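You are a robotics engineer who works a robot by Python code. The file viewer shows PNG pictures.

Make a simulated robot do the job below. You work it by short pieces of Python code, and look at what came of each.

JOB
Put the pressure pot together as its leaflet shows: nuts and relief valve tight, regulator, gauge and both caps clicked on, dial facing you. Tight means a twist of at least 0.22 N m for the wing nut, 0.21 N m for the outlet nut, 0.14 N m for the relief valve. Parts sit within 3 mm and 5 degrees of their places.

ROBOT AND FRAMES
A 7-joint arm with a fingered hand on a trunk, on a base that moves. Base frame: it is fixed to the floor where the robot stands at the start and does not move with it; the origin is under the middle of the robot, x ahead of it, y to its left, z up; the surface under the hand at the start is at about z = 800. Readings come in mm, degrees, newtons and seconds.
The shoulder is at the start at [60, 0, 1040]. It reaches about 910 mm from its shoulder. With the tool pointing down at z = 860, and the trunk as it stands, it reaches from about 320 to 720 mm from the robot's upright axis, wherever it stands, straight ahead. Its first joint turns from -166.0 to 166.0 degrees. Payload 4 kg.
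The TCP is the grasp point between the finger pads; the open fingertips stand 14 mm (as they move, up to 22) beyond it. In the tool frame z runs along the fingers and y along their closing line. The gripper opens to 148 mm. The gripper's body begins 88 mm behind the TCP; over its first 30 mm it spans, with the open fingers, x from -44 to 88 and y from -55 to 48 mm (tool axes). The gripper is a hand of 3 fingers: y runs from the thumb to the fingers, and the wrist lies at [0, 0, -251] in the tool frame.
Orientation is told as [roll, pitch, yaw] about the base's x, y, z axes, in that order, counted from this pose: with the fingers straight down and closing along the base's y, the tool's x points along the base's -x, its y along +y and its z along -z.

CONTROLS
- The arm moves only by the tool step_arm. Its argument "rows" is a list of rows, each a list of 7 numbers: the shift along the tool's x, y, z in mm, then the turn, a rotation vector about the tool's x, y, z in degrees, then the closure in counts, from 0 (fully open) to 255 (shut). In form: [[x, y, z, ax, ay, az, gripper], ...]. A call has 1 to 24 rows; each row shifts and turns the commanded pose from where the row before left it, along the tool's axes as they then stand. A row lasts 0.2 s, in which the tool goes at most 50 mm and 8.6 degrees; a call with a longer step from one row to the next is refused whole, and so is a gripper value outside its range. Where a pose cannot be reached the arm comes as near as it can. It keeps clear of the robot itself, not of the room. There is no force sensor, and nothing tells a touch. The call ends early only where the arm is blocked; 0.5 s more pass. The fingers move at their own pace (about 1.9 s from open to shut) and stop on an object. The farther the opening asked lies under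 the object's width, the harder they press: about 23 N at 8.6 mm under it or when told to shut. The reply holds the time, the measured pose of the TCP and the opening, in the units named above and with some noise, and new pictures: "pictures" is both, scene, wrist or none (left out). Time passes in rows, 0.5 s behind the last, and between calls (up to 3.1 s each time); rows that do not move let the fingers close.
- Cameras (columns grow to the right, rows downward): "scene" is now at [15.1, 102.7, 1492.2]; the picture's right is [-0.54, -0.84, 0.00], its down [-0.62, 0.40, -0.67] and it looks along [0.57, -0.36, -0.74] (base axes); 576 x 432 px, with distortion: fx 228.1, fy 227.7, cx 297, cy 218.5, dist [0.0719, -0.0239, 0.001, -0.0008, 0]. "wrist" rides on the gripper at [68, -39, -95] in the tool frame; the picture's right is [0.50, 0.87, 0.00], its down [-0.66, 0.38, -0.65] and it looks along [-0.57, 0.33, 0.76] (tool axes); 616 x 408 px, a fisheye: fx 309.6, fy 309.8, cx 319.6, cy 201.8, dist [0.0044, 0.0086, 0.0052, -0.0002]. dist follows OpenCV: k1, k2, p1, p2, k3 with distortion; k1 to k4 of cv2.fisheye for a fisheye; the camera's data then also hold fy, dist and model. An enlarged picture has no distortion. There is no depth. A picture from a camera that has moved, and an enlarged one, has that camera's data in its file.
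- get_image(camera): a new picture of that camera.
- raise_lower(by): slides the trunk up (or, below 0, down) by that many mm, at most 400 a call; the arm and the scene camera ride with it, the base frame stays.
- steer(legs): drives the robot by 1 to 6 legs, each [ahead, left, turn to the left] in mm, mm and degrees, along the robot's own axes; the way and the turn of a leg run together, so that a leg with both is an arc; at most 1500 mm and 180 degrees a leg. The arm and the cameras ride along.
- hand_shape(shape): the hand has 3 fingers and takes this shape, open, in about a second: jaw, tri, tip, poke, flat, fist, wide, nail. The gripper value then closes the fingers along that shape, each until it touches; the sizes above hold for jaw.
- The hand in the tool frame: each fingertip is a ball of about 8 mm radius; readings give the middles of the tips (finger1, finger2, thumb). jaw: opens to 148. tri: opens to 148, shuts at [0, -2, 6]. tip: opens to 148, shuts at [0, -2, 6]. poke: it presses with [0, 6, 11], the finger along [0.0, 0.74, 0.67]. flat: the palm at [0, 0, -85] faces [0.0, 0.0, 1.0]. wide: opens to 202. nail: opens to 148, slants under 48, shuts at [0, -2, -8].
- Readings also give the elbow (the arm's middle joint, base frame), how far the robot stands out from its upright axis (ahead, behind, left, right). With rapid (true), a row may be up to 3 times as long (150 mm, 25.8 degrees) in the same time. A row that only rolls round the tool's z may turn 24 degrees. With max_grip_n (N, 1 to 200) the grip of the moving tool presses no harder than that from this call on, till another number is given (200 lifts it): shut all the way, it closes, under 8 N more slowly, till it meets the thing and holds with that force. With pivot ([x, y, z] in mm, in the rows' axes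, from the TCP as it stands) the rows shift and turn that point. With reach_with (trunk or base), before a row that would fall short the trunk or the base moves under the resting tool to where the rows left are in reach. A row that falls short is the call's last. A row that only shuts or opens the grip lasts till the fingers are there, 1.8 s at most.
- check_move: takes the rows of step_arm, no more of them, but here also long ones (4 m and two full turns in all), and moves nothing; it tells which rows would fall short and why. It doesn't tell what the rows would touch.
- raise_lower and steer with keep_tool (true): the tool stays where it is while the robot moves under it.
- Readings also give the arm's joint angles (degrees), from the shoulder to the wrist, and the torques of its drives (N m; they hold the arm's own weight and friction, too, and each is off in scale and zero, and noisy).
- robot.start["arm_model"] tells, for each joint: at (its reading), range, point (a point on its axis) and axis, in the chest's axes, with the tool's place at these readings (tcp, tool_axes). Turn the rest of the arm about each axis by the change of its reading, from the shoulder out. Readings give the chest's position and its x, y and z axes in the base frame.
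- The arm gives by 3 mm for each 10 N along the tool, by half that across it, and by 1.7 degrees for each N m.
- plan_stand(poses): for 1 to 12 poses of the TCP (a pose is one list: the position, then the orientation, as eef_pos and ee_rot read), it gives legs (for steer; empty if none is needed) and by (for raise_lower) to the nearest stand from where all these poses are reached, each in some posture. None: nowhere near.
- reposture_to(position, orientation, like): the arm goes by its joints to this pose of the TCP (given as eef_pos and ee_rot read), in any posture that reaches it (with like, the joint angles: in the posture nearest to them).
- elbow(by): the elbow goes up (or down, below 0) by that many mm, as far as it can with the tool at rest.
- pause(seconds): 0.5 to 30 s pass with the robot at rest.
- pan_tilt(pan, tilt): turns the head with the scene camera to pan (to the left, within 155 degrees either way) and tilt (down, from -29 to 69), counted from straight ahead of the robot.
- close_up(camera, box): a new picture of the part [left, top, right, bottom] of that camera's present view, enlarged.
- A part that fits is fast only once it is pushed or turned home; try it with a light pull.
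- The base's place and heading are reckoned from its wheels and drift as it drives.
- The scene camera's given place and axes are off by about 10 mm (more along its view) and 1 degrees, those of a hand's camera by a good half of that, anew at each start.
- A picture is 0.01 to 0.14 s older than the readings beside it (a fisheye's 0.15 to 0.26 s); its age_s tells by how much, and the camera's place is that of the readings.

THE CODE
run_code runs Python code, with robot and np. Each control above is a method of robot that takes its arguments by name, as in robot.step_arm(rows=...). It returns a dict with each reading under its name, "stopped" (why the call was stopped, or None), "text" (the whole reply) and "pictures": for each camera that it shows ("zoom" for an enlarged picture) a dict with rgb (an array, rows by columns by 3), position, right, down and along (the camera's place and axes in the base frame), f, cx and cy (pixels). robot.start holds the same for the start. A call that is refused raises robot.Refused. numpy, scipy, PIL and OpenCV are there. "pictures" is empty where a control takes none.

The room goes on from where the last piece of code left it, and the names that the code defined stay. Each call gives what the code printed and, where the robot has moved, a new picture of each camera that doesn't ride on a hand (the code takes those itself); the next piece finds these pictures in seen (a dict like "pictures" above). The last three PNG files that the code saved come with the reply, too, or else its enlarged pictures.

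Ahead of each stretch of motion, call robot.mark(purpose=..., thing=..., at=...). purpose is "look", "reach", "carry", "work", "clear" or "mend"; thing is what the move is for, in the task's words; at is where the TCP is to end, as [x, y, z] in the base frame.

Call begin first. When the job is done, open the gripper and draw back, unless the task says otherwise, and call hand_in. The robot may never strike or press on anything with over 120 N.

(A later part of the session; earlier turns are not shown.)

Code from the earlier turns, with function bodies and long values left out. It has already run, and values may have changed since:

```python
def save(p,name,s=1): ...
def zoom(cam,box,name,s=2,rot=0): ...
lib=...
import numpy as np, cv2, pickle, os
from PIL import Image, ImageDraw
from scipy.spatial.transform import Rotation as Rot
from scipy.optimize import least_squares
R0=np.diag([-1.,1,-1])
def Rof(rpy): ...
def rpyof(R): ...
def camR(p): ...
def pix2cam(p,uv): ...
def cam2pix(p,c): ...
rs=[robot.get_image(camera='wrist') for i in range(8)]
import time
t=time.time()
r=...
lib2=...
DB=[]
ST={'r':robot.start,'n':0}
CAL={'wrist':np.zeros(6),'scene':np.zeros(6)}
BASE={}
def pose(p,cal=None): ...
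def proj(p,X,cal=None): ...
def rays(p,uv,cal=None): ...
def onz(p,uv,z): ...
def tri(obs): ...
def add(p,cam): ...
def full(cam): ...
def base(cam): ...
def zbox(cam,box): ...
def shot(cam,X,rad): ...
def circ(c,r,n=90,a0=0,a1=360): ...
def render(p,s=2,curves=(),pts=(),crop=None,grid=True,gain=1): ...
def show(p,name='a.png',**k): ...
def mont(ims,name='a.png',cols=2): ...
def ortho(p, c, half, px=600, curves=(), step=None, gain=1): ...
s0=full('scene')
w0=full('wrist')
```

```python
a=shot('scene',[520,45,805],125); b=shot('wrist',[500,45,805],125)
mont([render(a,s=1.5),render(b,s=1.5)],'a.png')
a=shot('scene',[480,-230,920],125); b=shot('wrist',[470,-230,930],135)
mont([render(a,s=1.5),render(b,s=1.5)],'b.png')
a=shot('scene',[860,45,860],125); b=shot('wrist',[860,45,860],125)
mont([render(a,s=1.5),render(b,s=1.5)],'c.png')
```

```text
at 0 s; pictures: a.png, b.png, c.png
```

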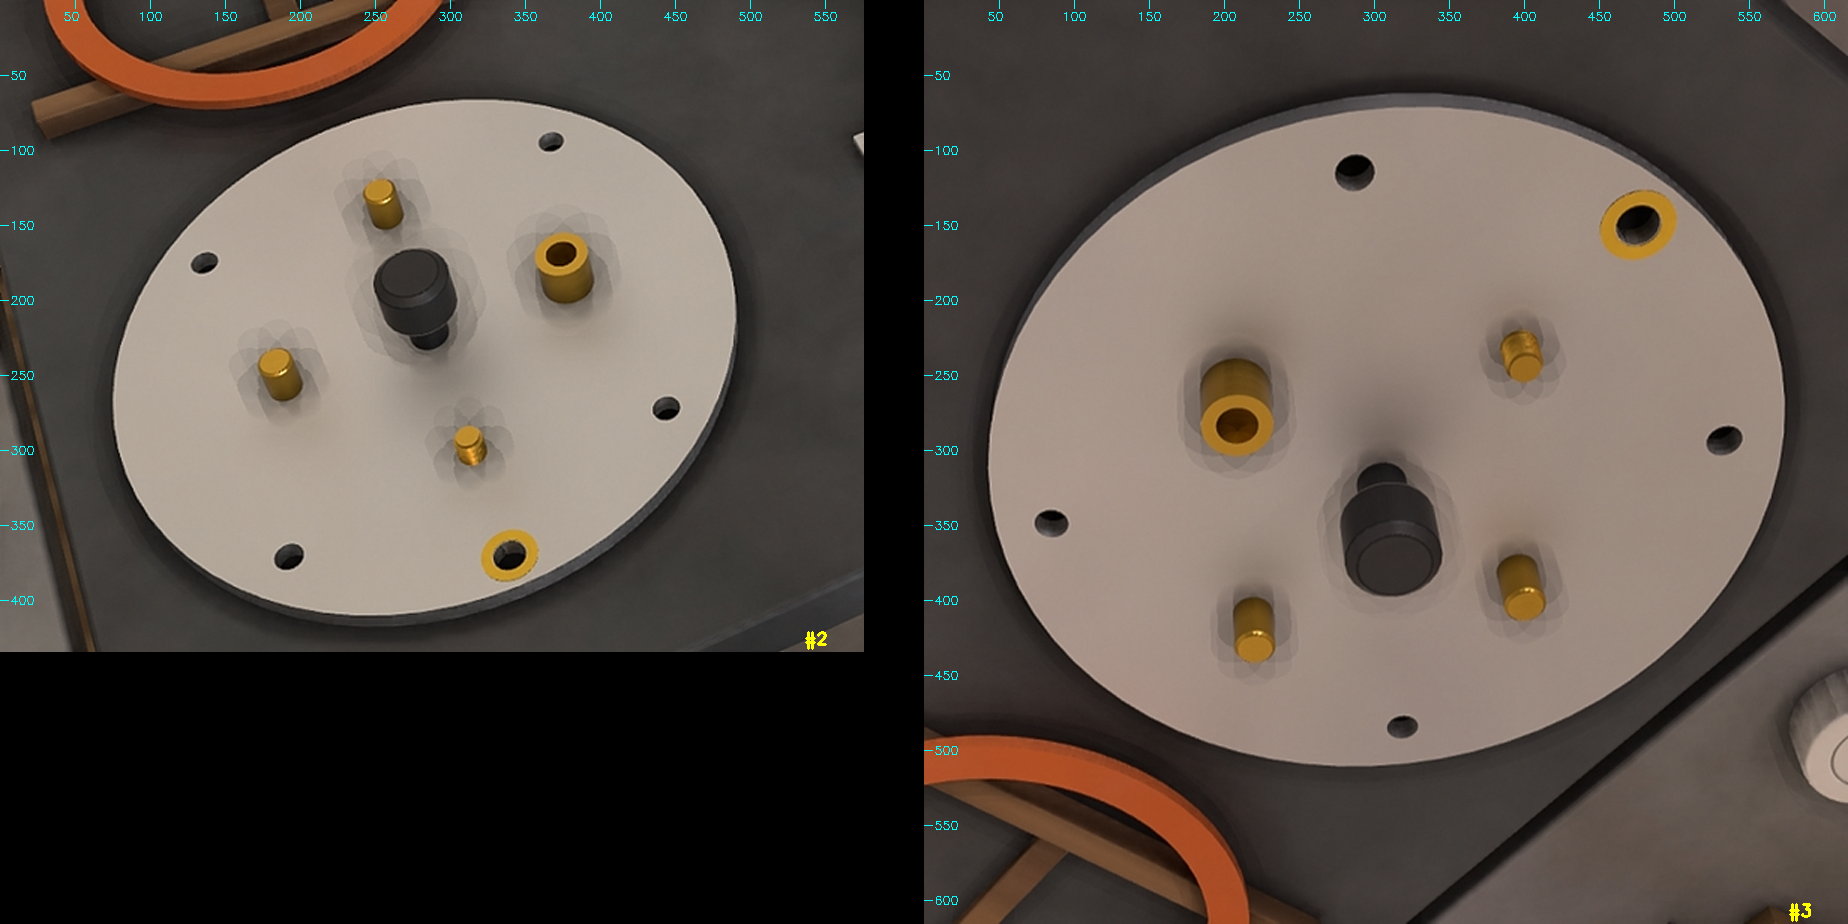

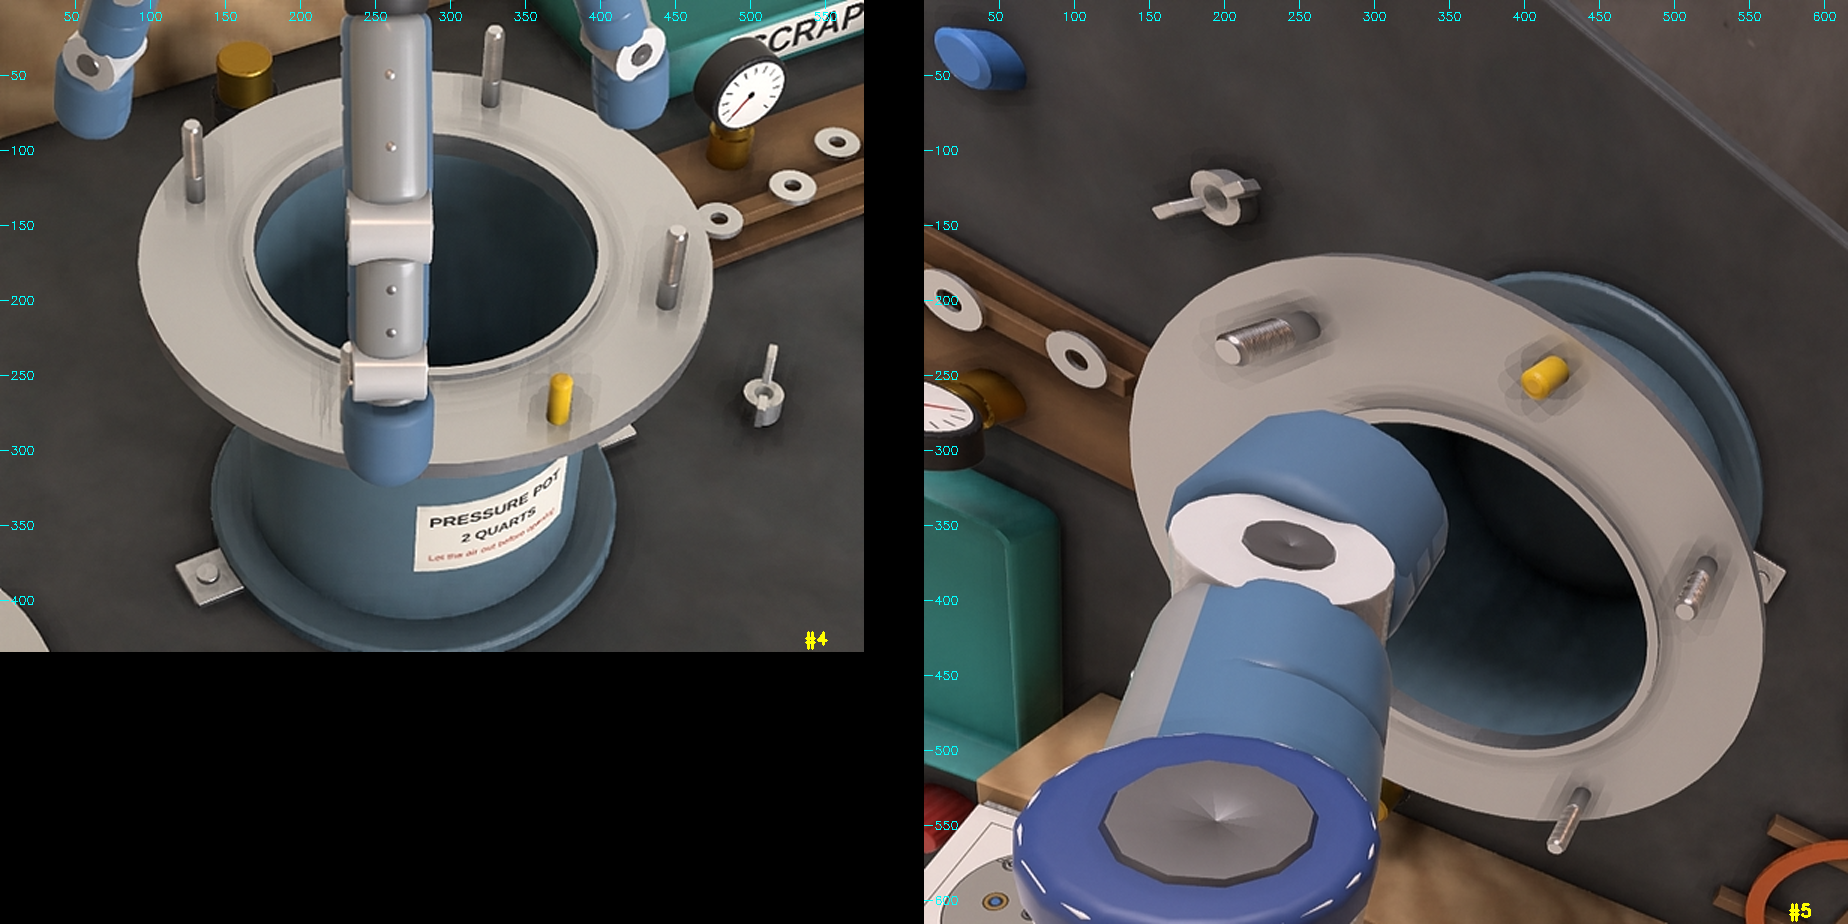

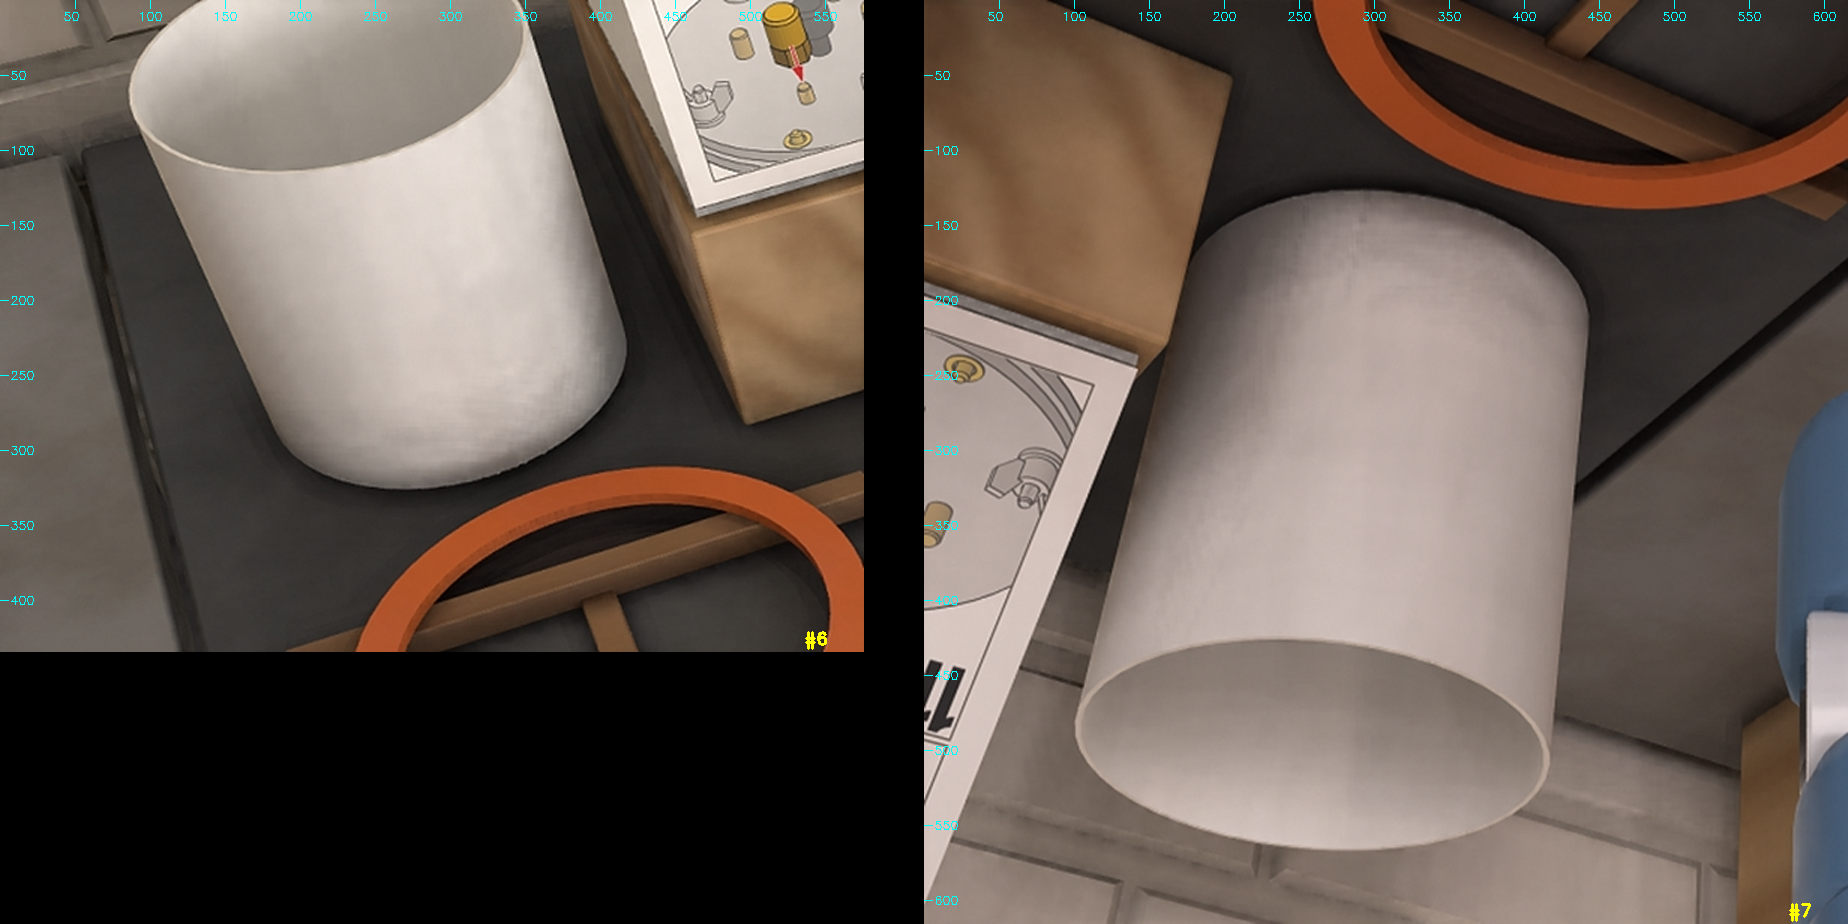

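```python
OBS={}
def ob(pid,off,s,**pts):
    for k,(u,v) in pts.items():
        OBS.setdefault(k,{})[pid]=np.array([(u-off[0]+.5)/s-.5,(v-off[1]+.5)/s-.5])
ob(2,(0,0),1.5,hA=(551,141.5),hB=(204.5,262.5),hC=(289,556.5),hD=(666,408.5),hK=(509.5,555),nG=(379.5,190.5),nR=(275.5,361),nV=(468,437),nO=(561.5,254),knob=(410,274))
ob(3,(924,0),1.5,hA=(1051.5,523),hB=(1402,726.5),hC=(1724,440),hD=(1354.5,172),hK=(1638,224.5),nG=(1255,647),nR=(1525,604),nV=(1525,367.5),nO=(1237,425.5),knob=(1394,565))
ob(4,(0,0),1.5,sB=(191.5,125.5),sA=(494,31),sD=(678.5,231.5),sK=(562,380),w1=(719.5,219),w2=(793,185.5),wn1=(764,393))
ob(5,(924,0),1.5,sD=(1230,351),sC=(1685,611),sB=(1556,845),sK=(1534,385),w1=(1076,359),w2=(952,300),wn1=(1214,191))
ob(6,(0,0),1.5,blk=(746,424),leaf=(697,209)); ob(7,(924,0),1.5,blk=(1232,76),leaf=(1137,356))
for k,o in OBS.items():
    if len(o)>1: print(k,*tri(list(o.items())))
# hand as seen by both cameras
a=shot('scene',[340,-121,1165],110)
tips=np.array(robot.start['eef_pos'])+np.array(robot.start['fingertips'])@Rof(robot.start['ee_rot']).T
show(a,'a.png',s=2,pts=tips,curves=[circ(t,8) for t in tips])
show(w0,'b.png',s=2,pts=tips,curves=[circ(t,8) for t in tips])
```

```text
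hA [559.75 -25.92 814.44] [6.1, 6.1]
hB [569.62 103.44 821.57] [6.5, 6.5]
hC [437.61 116.72 825.84] [7.75, 7.75]
hD [425.38 -11.74 820.55] [7.74, 7.74]
hK [400.2   55.82 825.01] [8.03, 8.03]
nG [555.63  39.77 835.05] [6.09, 6.09]
nR [501.89  95.87 839.33] [6.93, 6.93]
nV [442.75  51.46 834.16] [7.23, 7.23]
nO [493.57  -4.68 835.76] [6.5, 6.5]
knob [497.92  45.91 857.4 ] [6.16, 6.16]
sB [ 572.04 -179.27  974.58] [2.02, 2.02]
sD [ 415.91 -299.39  983.2 ] [7.85, 7.85]
sK [ 388.85 -228.22  967.91] [7.45, 7.45]
w1 [ 541.88 -449.12  822.29] [9.22, 9.22]
w2 [ 508.53 -455.16  868.58] [8.83, 8.83]
wn1 [ 431.93 -382.04  840.3 ] [10.43, 10.43]
blk [815.53 -44.31 801.92] [4.03, 4.03]
leaf [821.2  -50.03 894.78] [3.5, 3.5]
at 0 s; pictures: a.png, b.png
```

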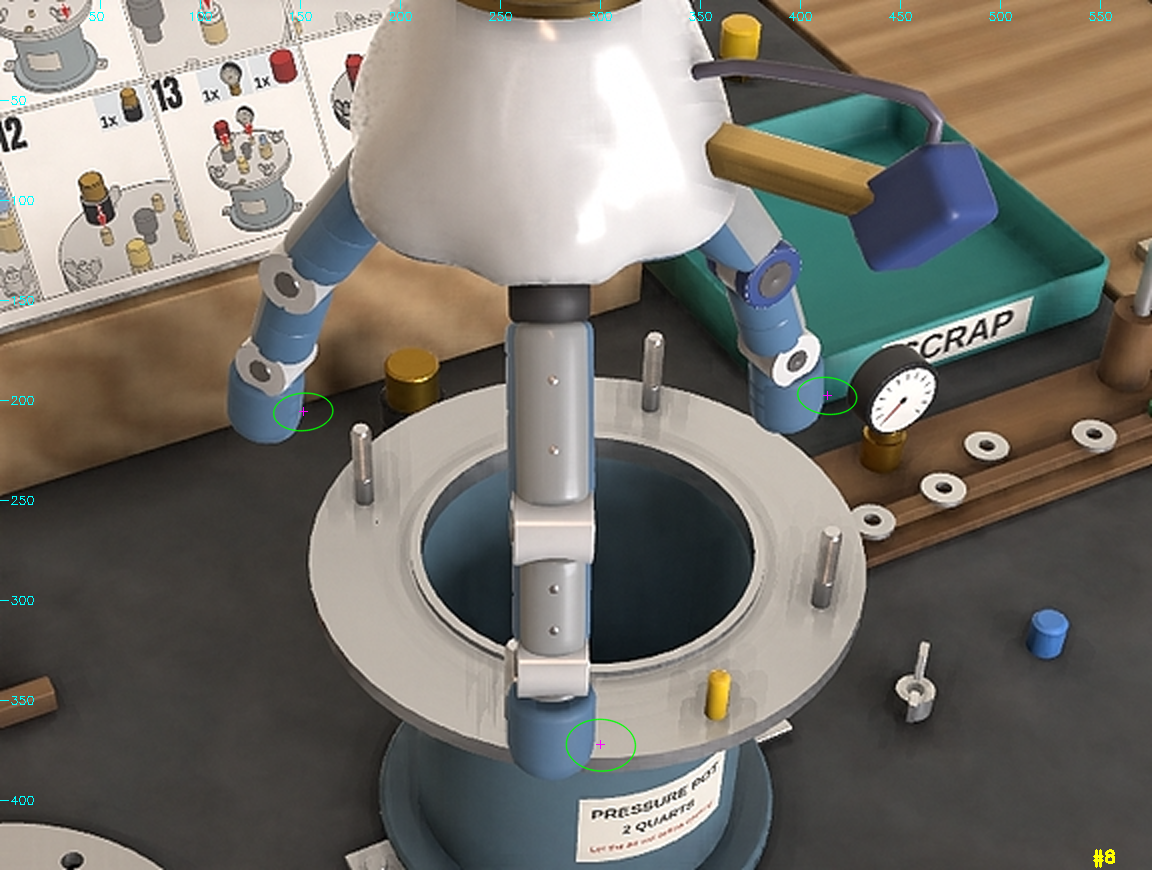

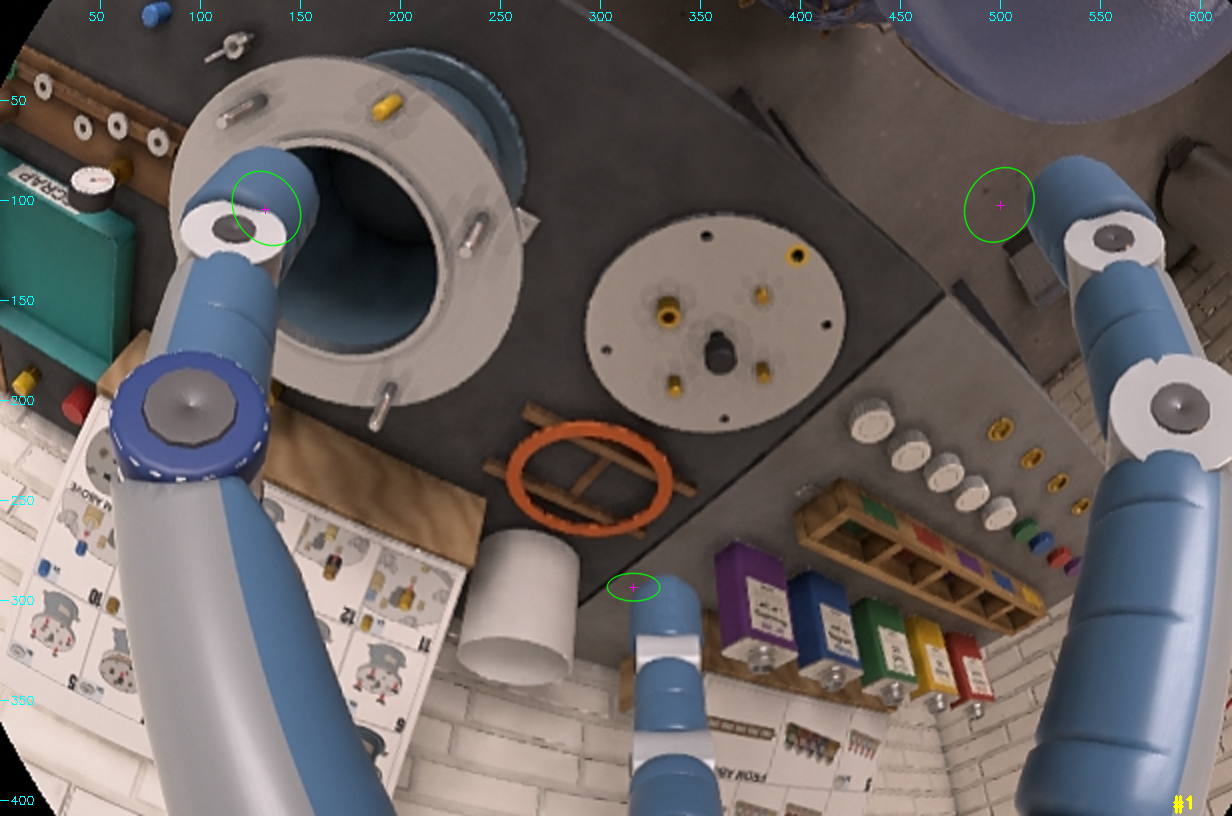

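```python
a=zbox('scene',[170,200,450,432]); show(a,'a.png',s=2,gain=1.6)
b=zbox('wrist',[330,0,616,200]); show(b,'b.png',s=1.6,gain=1.6)
for ps in ([[880,45,930,0,0,0]],[[880,45,930,0,0,0],[490,-230,980,0,0,0]],[[880,45,930,0,0,0],[490,-230,1120,0,0,0],[490,-230,980,0,0,0],[725,40,820,0,0,0],[500,45,850,0,0,0]],[[850,-620,820,0,0,0],[440,-230,1000,0,0,0]]):
    print(robot.plan_stand(poses=ps)['text'])
```

```text
legs: [[375.0, -225.0, 0.0], [0.0, 0.0, 15.0]]
by: -200.0
legs: None
by: None
legs: None
by: None
legs: [[375.0, -300.0, 0.0], [0.0, 0.0, 15.0]]
by: -200.0
at 0 s; pictures: scene, a.png, b.png
```

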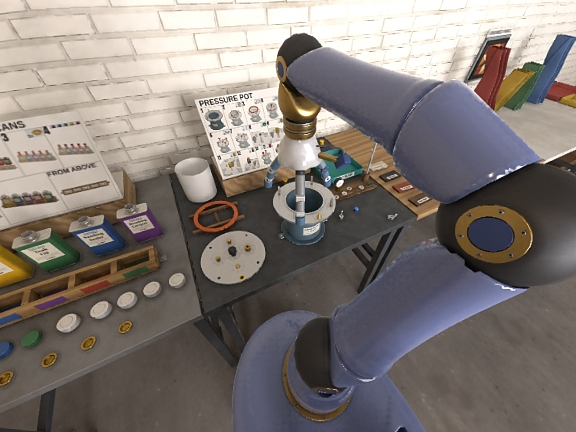

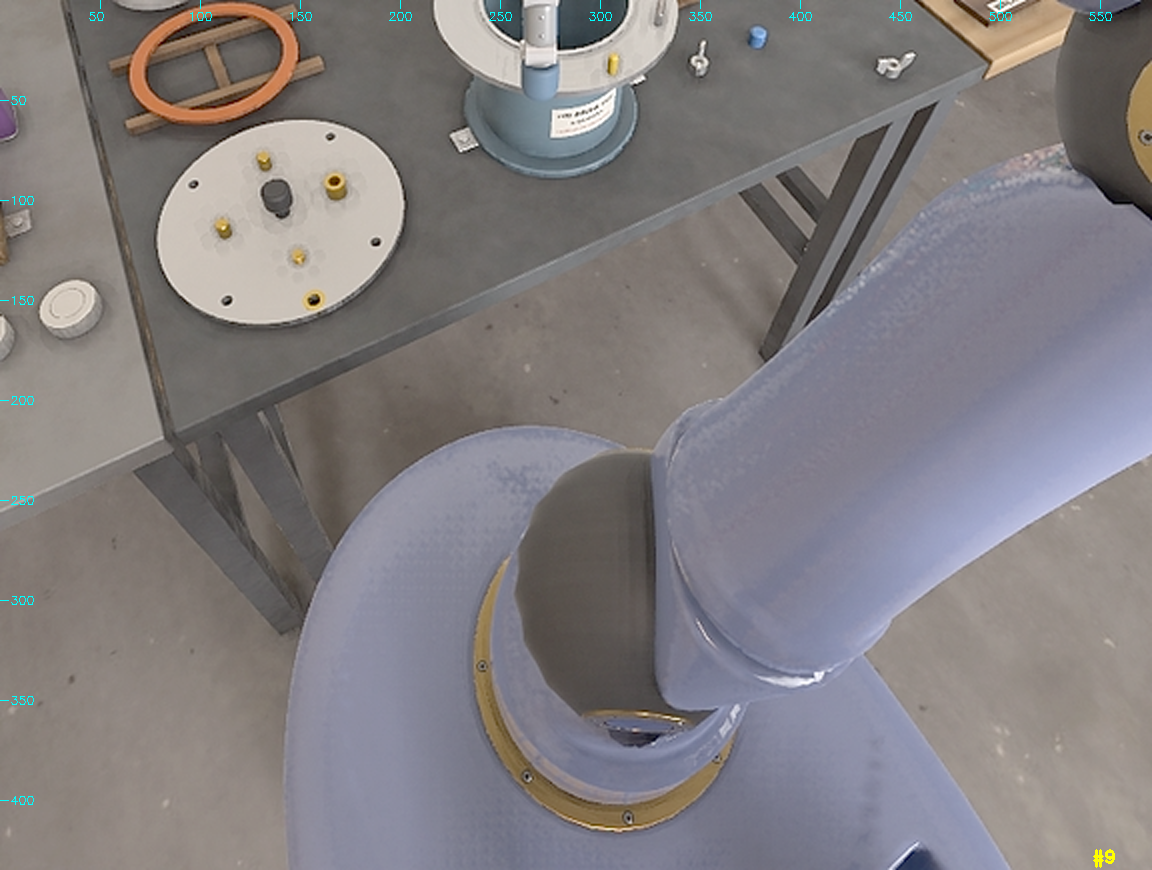

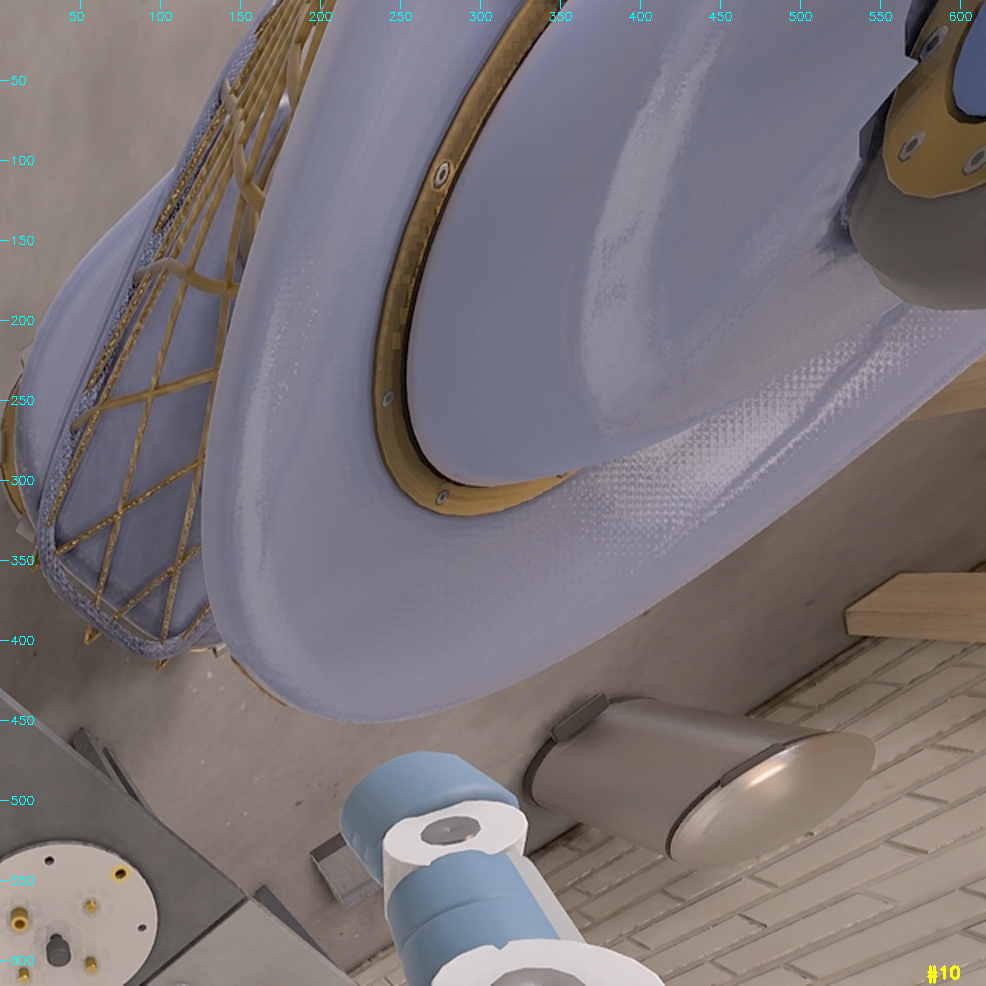

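```python
mont([ortho(s0,[100,0,840],400,px=700,gain=1.5),ortho(w0,[100,0,840],400,px=700,gain=1.5),ortho(w0,[200,0,400],500,px=700,gain=1.5),ortho(w0,[200,0,0],600,px=700,gain=1.5),],'a.png')
mont([ortho(s0,[300,-200,0],700,px=800,gain=1.8)],'b.png',1)
b=zbox('wrist',[360,0,450,60]); show(b,'c.png',s=1.6,gain=1.6)
```

```text
at 0 s; pictures: a.png, b.png, c.png
```

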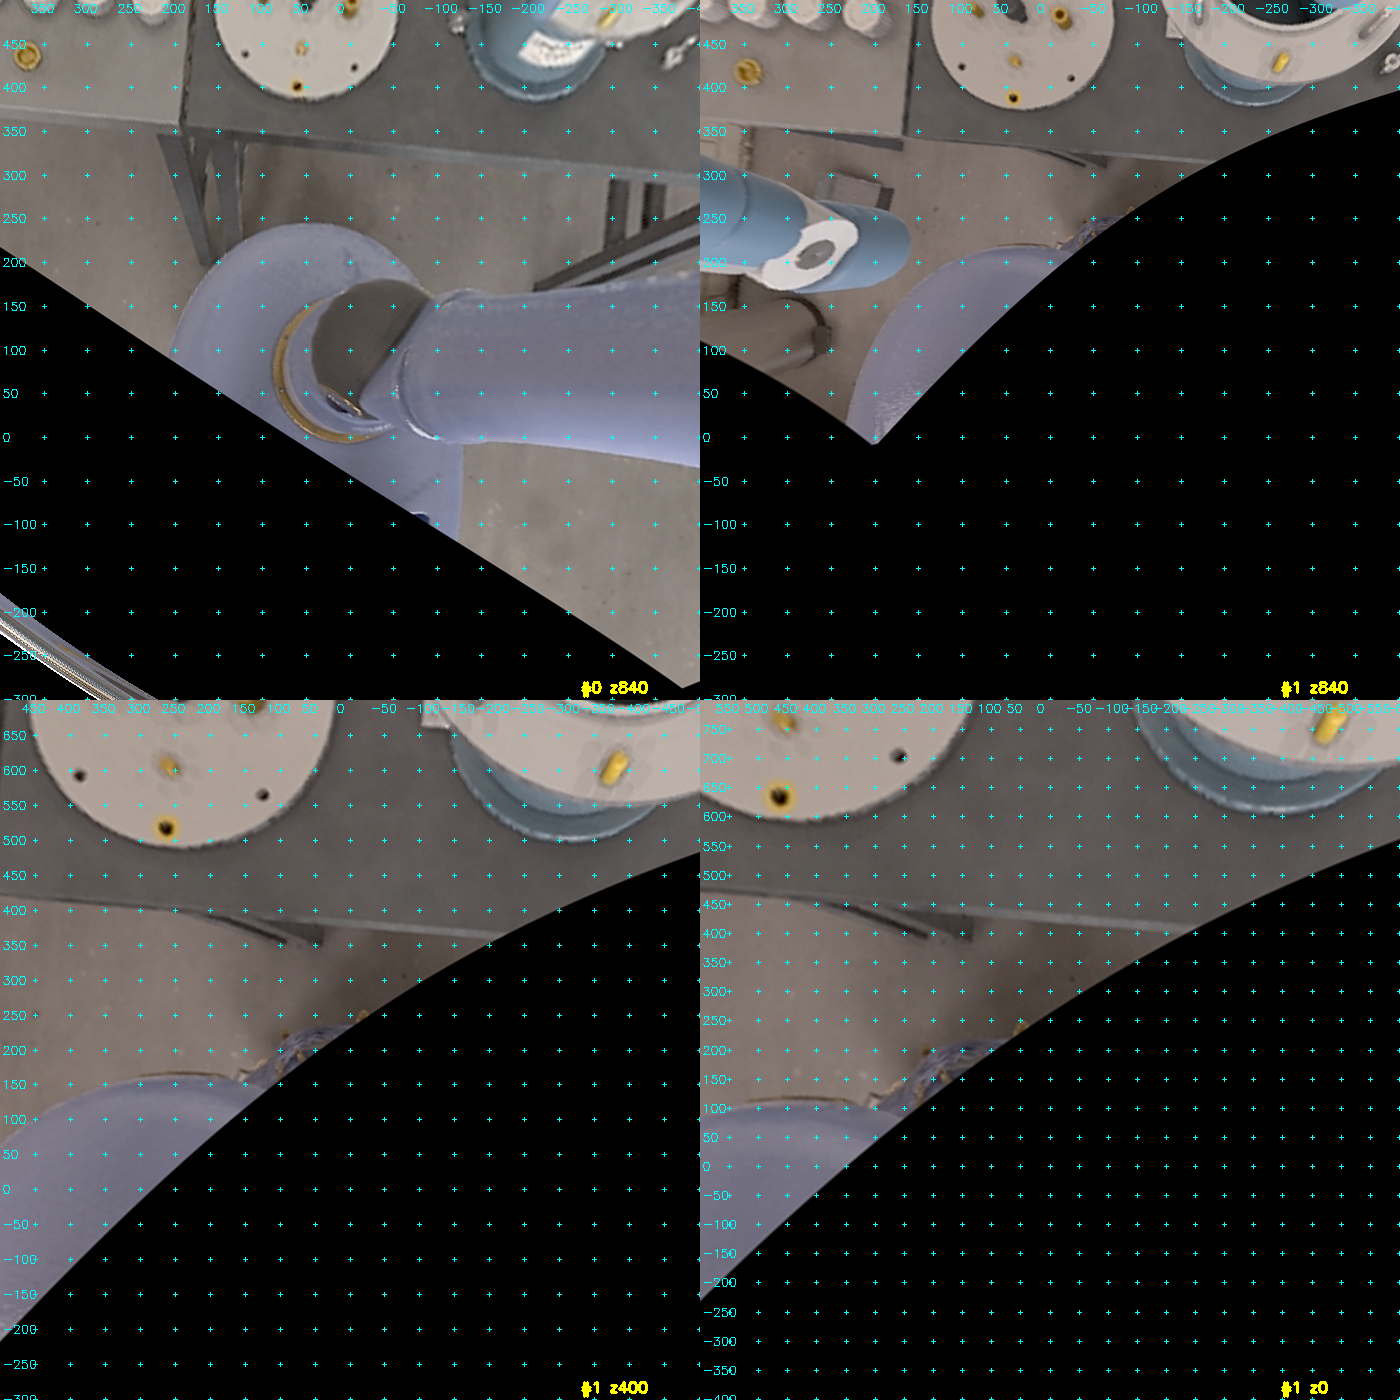

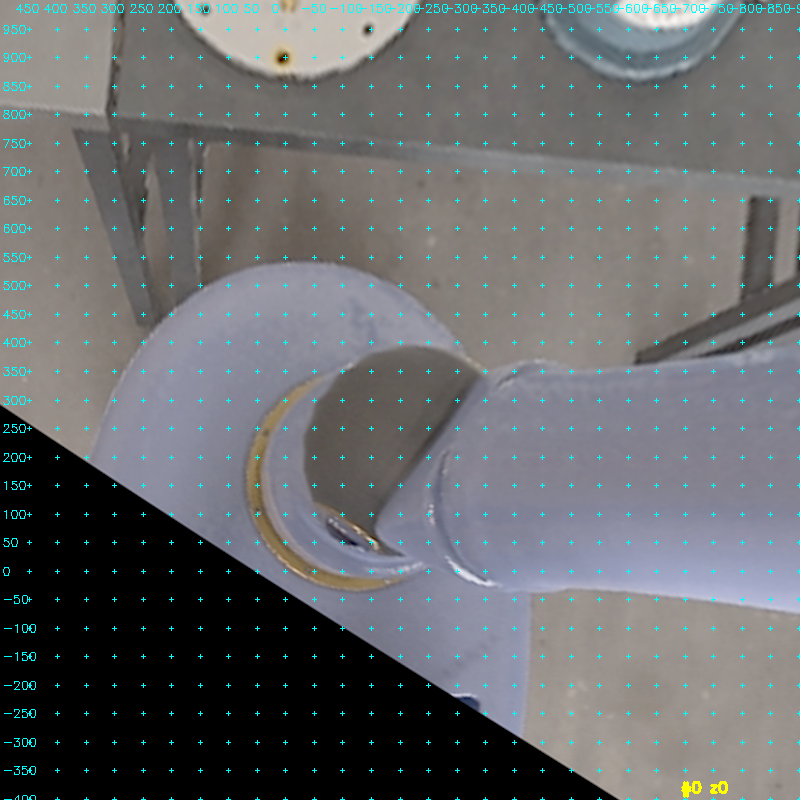

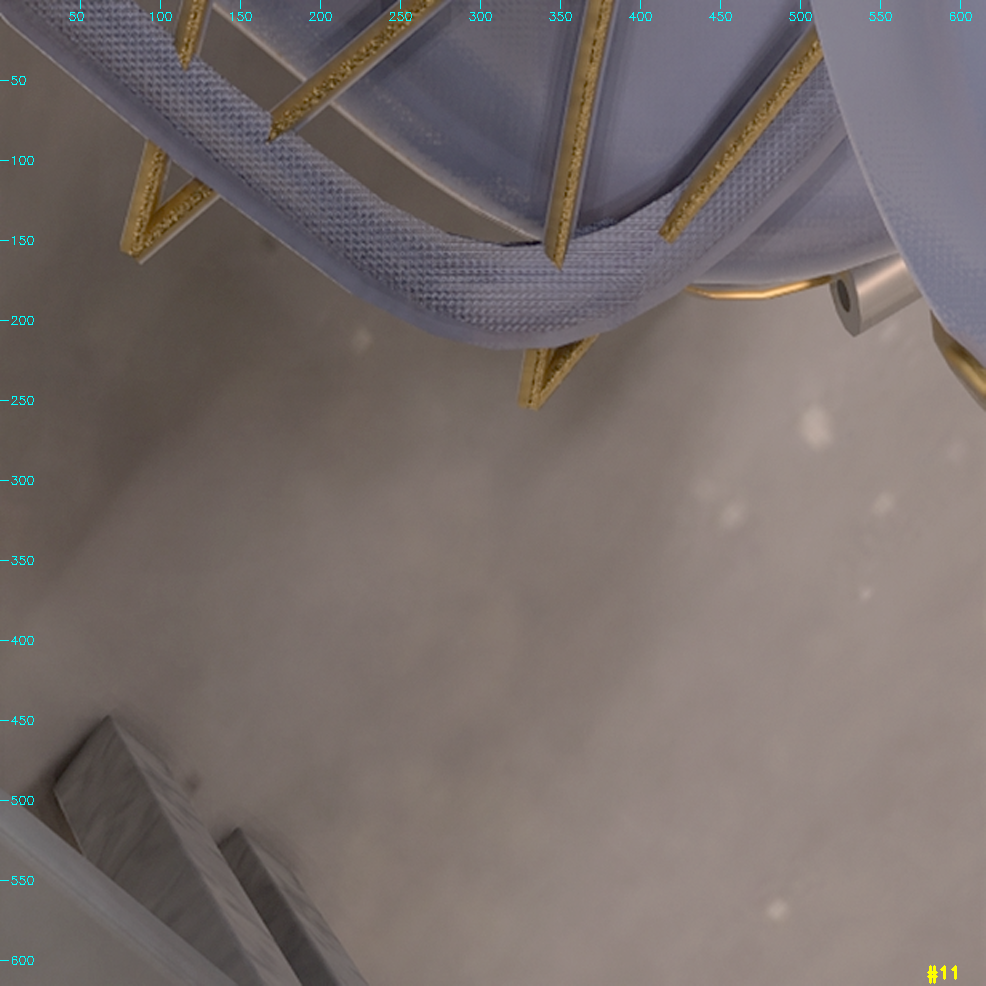

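```python
for x in (700,740,770,800,830,860):
    for y,z in ((-230,930),(45,930),(-230,830)):
        print(x,y,z,robot.plan_stand(poses=[[x,y,z,0,0,0]])['text'].replace('\n',' '))
for pit in (-10,-20,-30,-45):
    print(pit,robot.plan_stand(poses=[[880,45,910,0,pit,0]])['text'].replace('\n',' '))
```

```text
700 -230 930 legs: [[150.0, -75.0, 0.0]] by: 100.0
700 45 930 legs: [[150.0, 0.0, 0.0]] by: 100.0
700 -230 830 legs: [[150.0, -75.0, 0.0]] by: 100.0
740 -230 930 legs: [[150.0, -150.0, 0.0]] by: 100.0
740 45 930 legs: [[150.0, 0.0, 0.0]] by: 100.0
740 -230 830 legs: [[150.0, -150.0, 0.0]] by: 100.0
770 -230 930 legs: [[300.0, -225.0, 0.0]] by: -200.0
770 45 930 legs: [[150.0, 0.0, 0.0]] by: 100.0
770 -230 830 legs: [[300.0, -150.0, 0.0]] by: -200.0
800 -230 930 legs: [[375.0, -225.0, 0.0], [0.0, 0.0, 15.0]] by: -200.0
800 45 930 legs: [[150.0, 0.0, 0.0]] by: 100.0
800 -230 830 legs: [[300.0, -150.0, 0.0]] by: -200.0
830 -230 930 legs: [[375.0, -225.0, 0.0], [0.0, 0.0, 15.0]] by: -200.0
830 45 930 legs: [[150.0, 0.0, 0.0]] by: 100.0
830 -230 830 legs: [[300.0, -150.0, 0.0]] by: -200.0
860 -230 930 legs: [[375.0, -225.0, 0.0], [0.0, 0.0, 15.0]] by: -200.0
860 45 930 legs: [[375.0, -225.0, 0.0], [0.0, 0.0, 15.0]] by: -200.0
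860 -230 830 legs: [[375.0, -225.0, 0.0], [0.0, 0.0, 15.0]] by: -200.0
-10 legs: [[375.0, -225.0, 0.0], [0.0, 0.0, 15.0]] by: -200.0
-20 legs: [[150.0, 0.0, 0.0]] by: 100.0
-30 legs: [[150.0, 0.0, 0.0]] by: 100.0
-45 legs: [[150.0, 0.0, 0.0]] by: 100.0
at 0 s; pictures: scene
```

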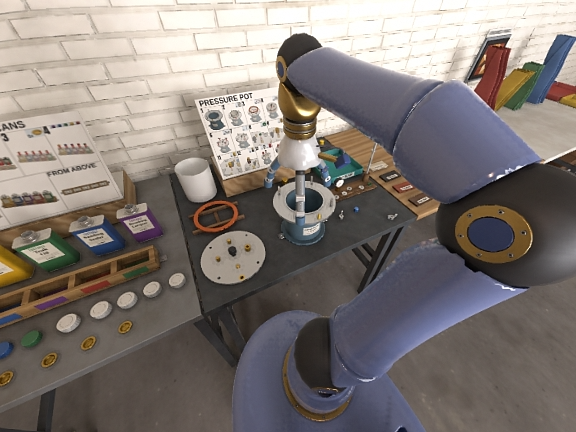

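```python
del OBS['w2'][5]
ob(8,(0,0),2,sB=(360.5,429),sA=(654,337),sD=(833,532),sK=(719,675),w1=(873,520),w2=(943.5,488),w3=(986,444.5),w4=(1093.5,434),wn1=(915,690))
ob(1,(0,0),2,w1=(157.5,142),w2=(117.5,124.5),w3=(83,126.5),w4=(43,86))
FING=[ # (pic, uv, joint, finger angle deg (tool), side)
 (1,(232,229),0,-90,+1),(1,(190,403),1,-90,+1),(1,(1113,238),0,30,-1),(1,(1182,407),1,30,-1),
 (8,(797,360),0,-90,+1),(8,(772,277),1,-90,+1),(8,(261,372),0,150,-1),(8,(288,285),1,150,-1)]
def fpt(q,j,a,sd):
    r,w,z=q[3*j:3*j+3]; a=np.radians(a); return np.array([r*np.cos(a)-sd*w*np.sin(a),r*np.sin(a)+sd*w*np.cos(a),z])
names=[k for k,o in OBS.items() if len(o)>1]
def unpack(x): return {'wrist':x[:6],'scene':x[6:12]},x[12:18],x[18:].reshape(-1,3)
def res(x):
    cal,q,P=unpack(x); r=[cal['wrist']/np.array([.5,.5,.5,4,4,4]),cal['scene']/np.array([.8,.8,.8,7,7,10])]
    for k,X in zip(names,P):
        for pid,uv in OBS[k].items():
            r.append((proj(DB[pid],X,cal)[0]-uv)/0.8)
    T=np.array(robot.start['eef_pos']);R=Rof(robot.start['ee_rot'])
    for pid,uv,j,a,sd in FING:
        r.append((proj(DB[pid],T+R@fpt(q,j,a,sd),cal)[0]-((np.array(uv)+.5)/2-.5))/1.5)
    z=np.array([P[names.index(k)][2] for k in('hA','hB','hC','hD','hK')]); r.append((z-z.mean())/.2)
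    z=np.array([P[names.index(k)][2] for k in('w1','w2','w4')]); r.append((z-z.mean())/.5)
    r.append([(P[names.index('blk')][2]-800)/10])
    return np.concatenate(r)
x0=np.r_[np.zeros(12),84,10,-15,80,11,-45,np.ravel([tri(list(OBS[k].items()))[0] for k in names])]
s=least_squares(res,x0,loss='soft_l1'); cal,q,P=unpack(s.x); print(cal,q,s.cost)
cov=np.linalg.inv(s.jac.T@s.jac); print(np.sqrt(np.diag(cov))[:18])
for k,X in zip(names,P): print(k,X)
CAL.update(cal); print(res(s.x)[-25:])
```

```text
{'wrist': array([0., 0., 0., 0., 0., 0.]), 'scene': array([0., 0., 0., 0., 0., 0.])} [ 84.  10. -15.  80.  11. -45.] 1328.400860220746
code12:26: RuntimeWarning: invalid value encountered in sqrt
  cov=np.linalg.inv(s.jac.T@s.jac); print(np.sqrt(np.diag(cov))[:18])
[  0.46   0.47   0.49   3.77   3.61   3.77   0.41   0.41   0.62   0.02   0.01   0.13  25.3   33.19  33.08 252.44 356.25 310.18]
hA [559.75 -25.92 814.44]
hB [569.62 103.44 821.57]
hC [437.61 116.72 825.84]
hD [425.38 -11.74 820.55]
hK [400.2   55.82 825.01]
nG [555.63  39.77 835.05]
nR [501.89  95.87 839.33]
nV [442.75  51.46 834.16]
nO [493.57  -4.68 835.76]
knob [497.92  45.91 857.4 ]
sB [ 572.42 -179.29  975.3 ]
sA [  15.1  102.7 1492.2]
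sD [ 417.25 -297.11  983.59]
sK [ 390.48 -226.3   969.02]
w1 [ 540.29 -447.61  824.43]
w2 [ 503.87 -446.73  874.51]
wn1 [ 433.85 -379.39  838.75]
blk [815.53 -44.31 801.92]
leaf [821.2  -50.03 894.78]
w3 [ 489.08 -451.95  912.32]
w4 [ 465.44 -488.7   919.11]
[ -6.93  -6.99 -23.91 -28.97 -18.    -9.88 -10.48 -29.93  21.68  -2.36  31.61  -4.25   2.96  -0.62  -5.9   -1.41 -35.23   0.45  21.79  -4.66  17.65 -96.5
   3.65  92.85   0.19]
at 0 s; pictures: none, as the robot has not moved
```

```python
names=[k for k,o in OBS.items() if len({DB[i]['cam'] for i in o})>1]
x0=np.r_[np.zeros(12),84,10,-15,80,11,-45,np.ravel([tri(list(OBS[k].items()))[0] for k in names])]
s=least_squares(res,x0,x_scale='jac'); s=least_squares(res,s.x,x_scale='jac',loss='soft_l1'); cal,q,P=unpack(s.x); print(cal,q,s.cost)
cov=np.linalg.inv(s.jac.T@s.jac); print(np.sqrt(np.diag(cov))[:18])
for k,X in zip(names,P): print(k,X)
CAL.update(cal); print(res(s.x)[-25:])
```

```text
{'wrist': array([-0.23, -0.23,  0.12, -8.08,  0.36,  6.13]), 'scene': array([  0.05,   0.61,  -0.66,   4.94,  -1.79, -15.65])} [ 81.32   4.36 -16.56  66.85   8.35 -52.31] 17.213110903712618
[ 0.24  0.32  0.18  0.9   3.08  5.19  0.27  0.31  0.21  3.    4.04 15.97  3.27  3.    5.98  2.89  3.85  5.82]
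hA [561.17 -34.99 813.54]
hB [575.98  96.98 813.54]
hC [444.16 112.01 813.55]
hD [429.37 -20.15 813.51]
hK [405.58  49.51 813.55]
nG [559.82  31.76 830.23]
nR [508.19  89.78 830.22]
nV [448.12  44.57 825.03]
nO [497.07 -13.19 831.42]
knob [502.89  38.44 851.02]
sB [ 556.9  -183.55  990.57]
sD [ 413.53 -305.04  989.9 ]
sK [ 387.66 -235.47  973.36]
w1 [ 548.51 -466.29  815.53]
w2 [ 548.19 -513.26  815.56]
wn1 [ 443.87 -407.7   818.52]
blk [810.32 -53.52 807.03]
leaf [818.09 -58.45 897.11]
w3 [ 560.19 -551.68  819.17]
w4 [ 539.68 -609.72  815.55]
[ 0.46 -0.01 -0.37  0.75  0.87  0.26 -0.84 -0.64 -0.27  1.01  1.64  0.13 -0.34 -0.18  0.27 -0.26 -0.    0.03  0.05 -0.13  0.06 -0.03  0.02  0.01  0.7 ]
at 0 s; pictures: none, as the robot has not moved
```

```python
lib3=r'''
def gimg(p,sig=0.8):
    key='g%.1f'%sig
    if key not in p: p[key]=cv2.GaussianBlur(p['rgb'].astype(np.float32),(0,0),sig)
    return p[key]
def edges(p,C,w,pol=0,thr=2.0,chan=None):
    uv=proj(p,C); t=np.gradient(uv,axis=0); t/=np.maximum(np.linalg.norm(t,axis=1),1e-9)[:,None]; n=np.c_[t[:,1],-t[:,0]]
    if pol:
        sg=np.sign(np.sum((uv-uv.mean(0))*n)); n=n*sg     # n points outward
    s=np.arange(-w-.5,w+.51,.25); Q=(uv[:,None]+s[None,:,None]*n[:,None]).astype(np.float32)
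    I=cv2.remap(gimg(p),Q[...,0],Q[...,1],cv2.INTER_CUBIC)
    D=(I[:,4:]-I[:,:-4]); s2=s[2:-2]
    if chan is not None: G=D@np.array(chan,np.float32); G=G*pol if pol else np.abs(G)
    elif pol: G=pol*D.mean(2)
    else: G=np.linalg.norm(D,axis=2)/1.73
    G=G*np.exp(-.5*(s2/(1.5*w))**2)[None]**.3
    k=np.clip(G.argmax(1),1,len(s2)-2); i=np.arange(len(k)); a,b,c=G[i,k-1],G[i,k],G[i,k+1]
    off=s2[k]+.25*np.clip(.5*(a-c)/np.minimum(a-2*b+c,-1e-6),-1,1)
    H,W=p['rgb'].shape[:2]
    ok=(b>thr)&(b>=a)&(b>=c)&(uv[:,0]>3)&(uv[:,1]>3)&(uv[:,0]<W-4)&(uv[:,1]<H-4)
    return uv+off[:,None]*n,n,ok
def efit(model,x0,ws=(8,4,2),prior=None,thr=2.0,verbose=True):
    # model(x) -> list of (pic, curve, pol[,chan])
    x=np.array(x0,float)
    for w in ws:
        E=[edges(m[0],m[1],w,m[2],thr,*m[3:]) for m in model(x)]
        def res(x):
            r=[np.sum((proj(m[0],m[1])-e)*n,1)[ok] for m,(e,n,ok) in zip(model(x),E)]
            if prior: r.append(np.ravel(prior(x)))
            return np.concatenate(r)
        x=least_squares(res,x,loss='soft_l1',f_scale=.5).x
        x=least_squares(res,x,loss='cauchy',f_scale=max(.4,w/6)).x
    r=res(x)
    if verbose: print('fit',x,'n',len(r),'of',sum(len(m[1]) for m in model(x)),'med %.2f px'%np.median(np.abs(r)),'in %.2f'%np.mean(np.abs(r)<.7))
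    return x
def ov(model,x,name='a.png',s=1.5,cols=2,gain=1,pad=None):
    M=model(x); ids=sorted({m[0]['id'] for m in M}); ims=[]
    for i in ids:
        cs=[m[1] for m in M if m[0]['id']==i]; crop=None; ss=s
        if pad:
            uv=proj(DB[i],np.vstack(cs)); crop=np.r_[uv.min(0)-pad,uv.max(0)+pad]; ss=min(6,700/max(crop[2]-crop[0],crop[3]-crop[1]))
        ims.append(render(DB[i],s=ss,curves=cs,gain=gain,crop=crop))
    mont(ims,name,min(cols,len(ims)))
def cfit3(P):
    A=np.c_[2*P[:,:2],np.ones(len(P))]; s=np.linalg.lstsq(A,(P[:,:2]**2).sum(1),rcond=None)[0]; return s[0],s[1],np.sqrt(s[2]+s[0]**2+s[1]**2)
def px(off,s,*pts): return (np.array(pts,float)-off+.5)/s-.5
'''
open('lib3.py','w').write(lib3); exec(lib3)
for z in (940,950,960):
    print(z,np.array(cfit3(onz(DB[6],px((0,0),1.5,(130,95),(280,172),(440,130),(527,30),(170,15)),z))),np.array(cfit3(onz(DB[7],px((924,0),1.5,(1075,728),(1290,638),(1550,760),(1350,850)),z))))
for z in (800,806):
    print(z,np.array(cfit3(onz(DB[6],px((0,0),1.5,(285,440),(410,489),(550,450),(626,360)),z))),np.array(cfit3(onz(DB[7],px((924,0),1.5,(1200,250),(1365,189),(1520,235),(1587,310)),z))))
for z in (950,955,960):
    print(z,np.array(cfit3(onz(DB[4],px((0,0),1.5,(138,250),(713,270),(300,445),(560,82),(290,100)),z))),np.array(cfit3(onz(DB[5],px((924,0),1.5,(1130,430),(1350,256),(1763,620),(1580,820)),z))))
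    print(z,np.array(cfit3(onz(DB[4],px((0,0),1.5,(254,250),(598,255),(450,367),(450,134)),z))),np.array(cfit3(onz(DB[5],px((924,0),1.5,(1400,422),(1647,640),(1530,748),(1580,510)),z))))
```

```text
940 [909.99  28.68  65.38] [913.17  36.33  65.69]
950 [893.96  30.    64.22] [891.82  29.56  63.48]
960 [877.94  31.33  63.06] [870.47  22.79  61.27]
800 [904.15  28.55  64.24] [907.5   34.23  64.98]
806 [896.49  29.19  63.69] [898.87  31.5   64.09]
950 [ 487.28 -248.98  112.04] [ 488.16 -245.01  111.89]
950 [ 491.22 -248.65   66.78] [ 490.79 -246.28   67.25]
955 [ 482.94 -245.8   111.03] [ 484.51 -243.62  109.94]
955 [ 486.83 -245.48   66.17] [ 487.09 -244.86   66.08]
960 [ 478.59 -242.63  110.02] [ 480.86 -242.22  107.99]
960 [ 482.45 -242.3    65.57] [ 483.39 -243.45   64.91]
at 0 s; pictures: none, as the robot has not moved
```

```python
g1=shot('scene',[730,35,825],110); g2=shot('wrist',[725,35,825],110)
l1=shot('scene',[893,30,900],130)
m=lambda x:[(DB[i],circ([x[0],x[1],x[2]],x[3]),0) for i in (7,l1['id'])]+[(DB[i],circ([x[0],x[1],x[4]],x[5],40,110,250),0) for i in (7,l1['id'])]
LIN=efit(m,[893,30,950,64,808,64],ws=(10,5,2)); ov(m,LIN,'a.png')
m2=lambda x:[(DB[i],circ([x[0],x[1],x[2]],x[3],120),-1) for i in (4,5)]+[(DB[i],circ([x[0],x[1],x[4]],x[5],120),1) for i in (4,5)]
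POT=efit(m2,[485,-245,953,111,957,66],ws=(10,5,2)); ov(m2,POT,'b.png')
mont([ortho(g1,[720,30,825],110),ortho(g2,[720,30,825],110)],'c.png')
```

```text
fit [894.24  30.25 949.01  63.   808.92  64.12] n 247 of 260 med 0.27 px in 0.83
fit [ 485.29 -244.06  954.38  110.04  957.23   65.85] n 392 of 480 med 0.20 px in 0.90
at 0 s; pictures: a.png, b.png, c.png
```

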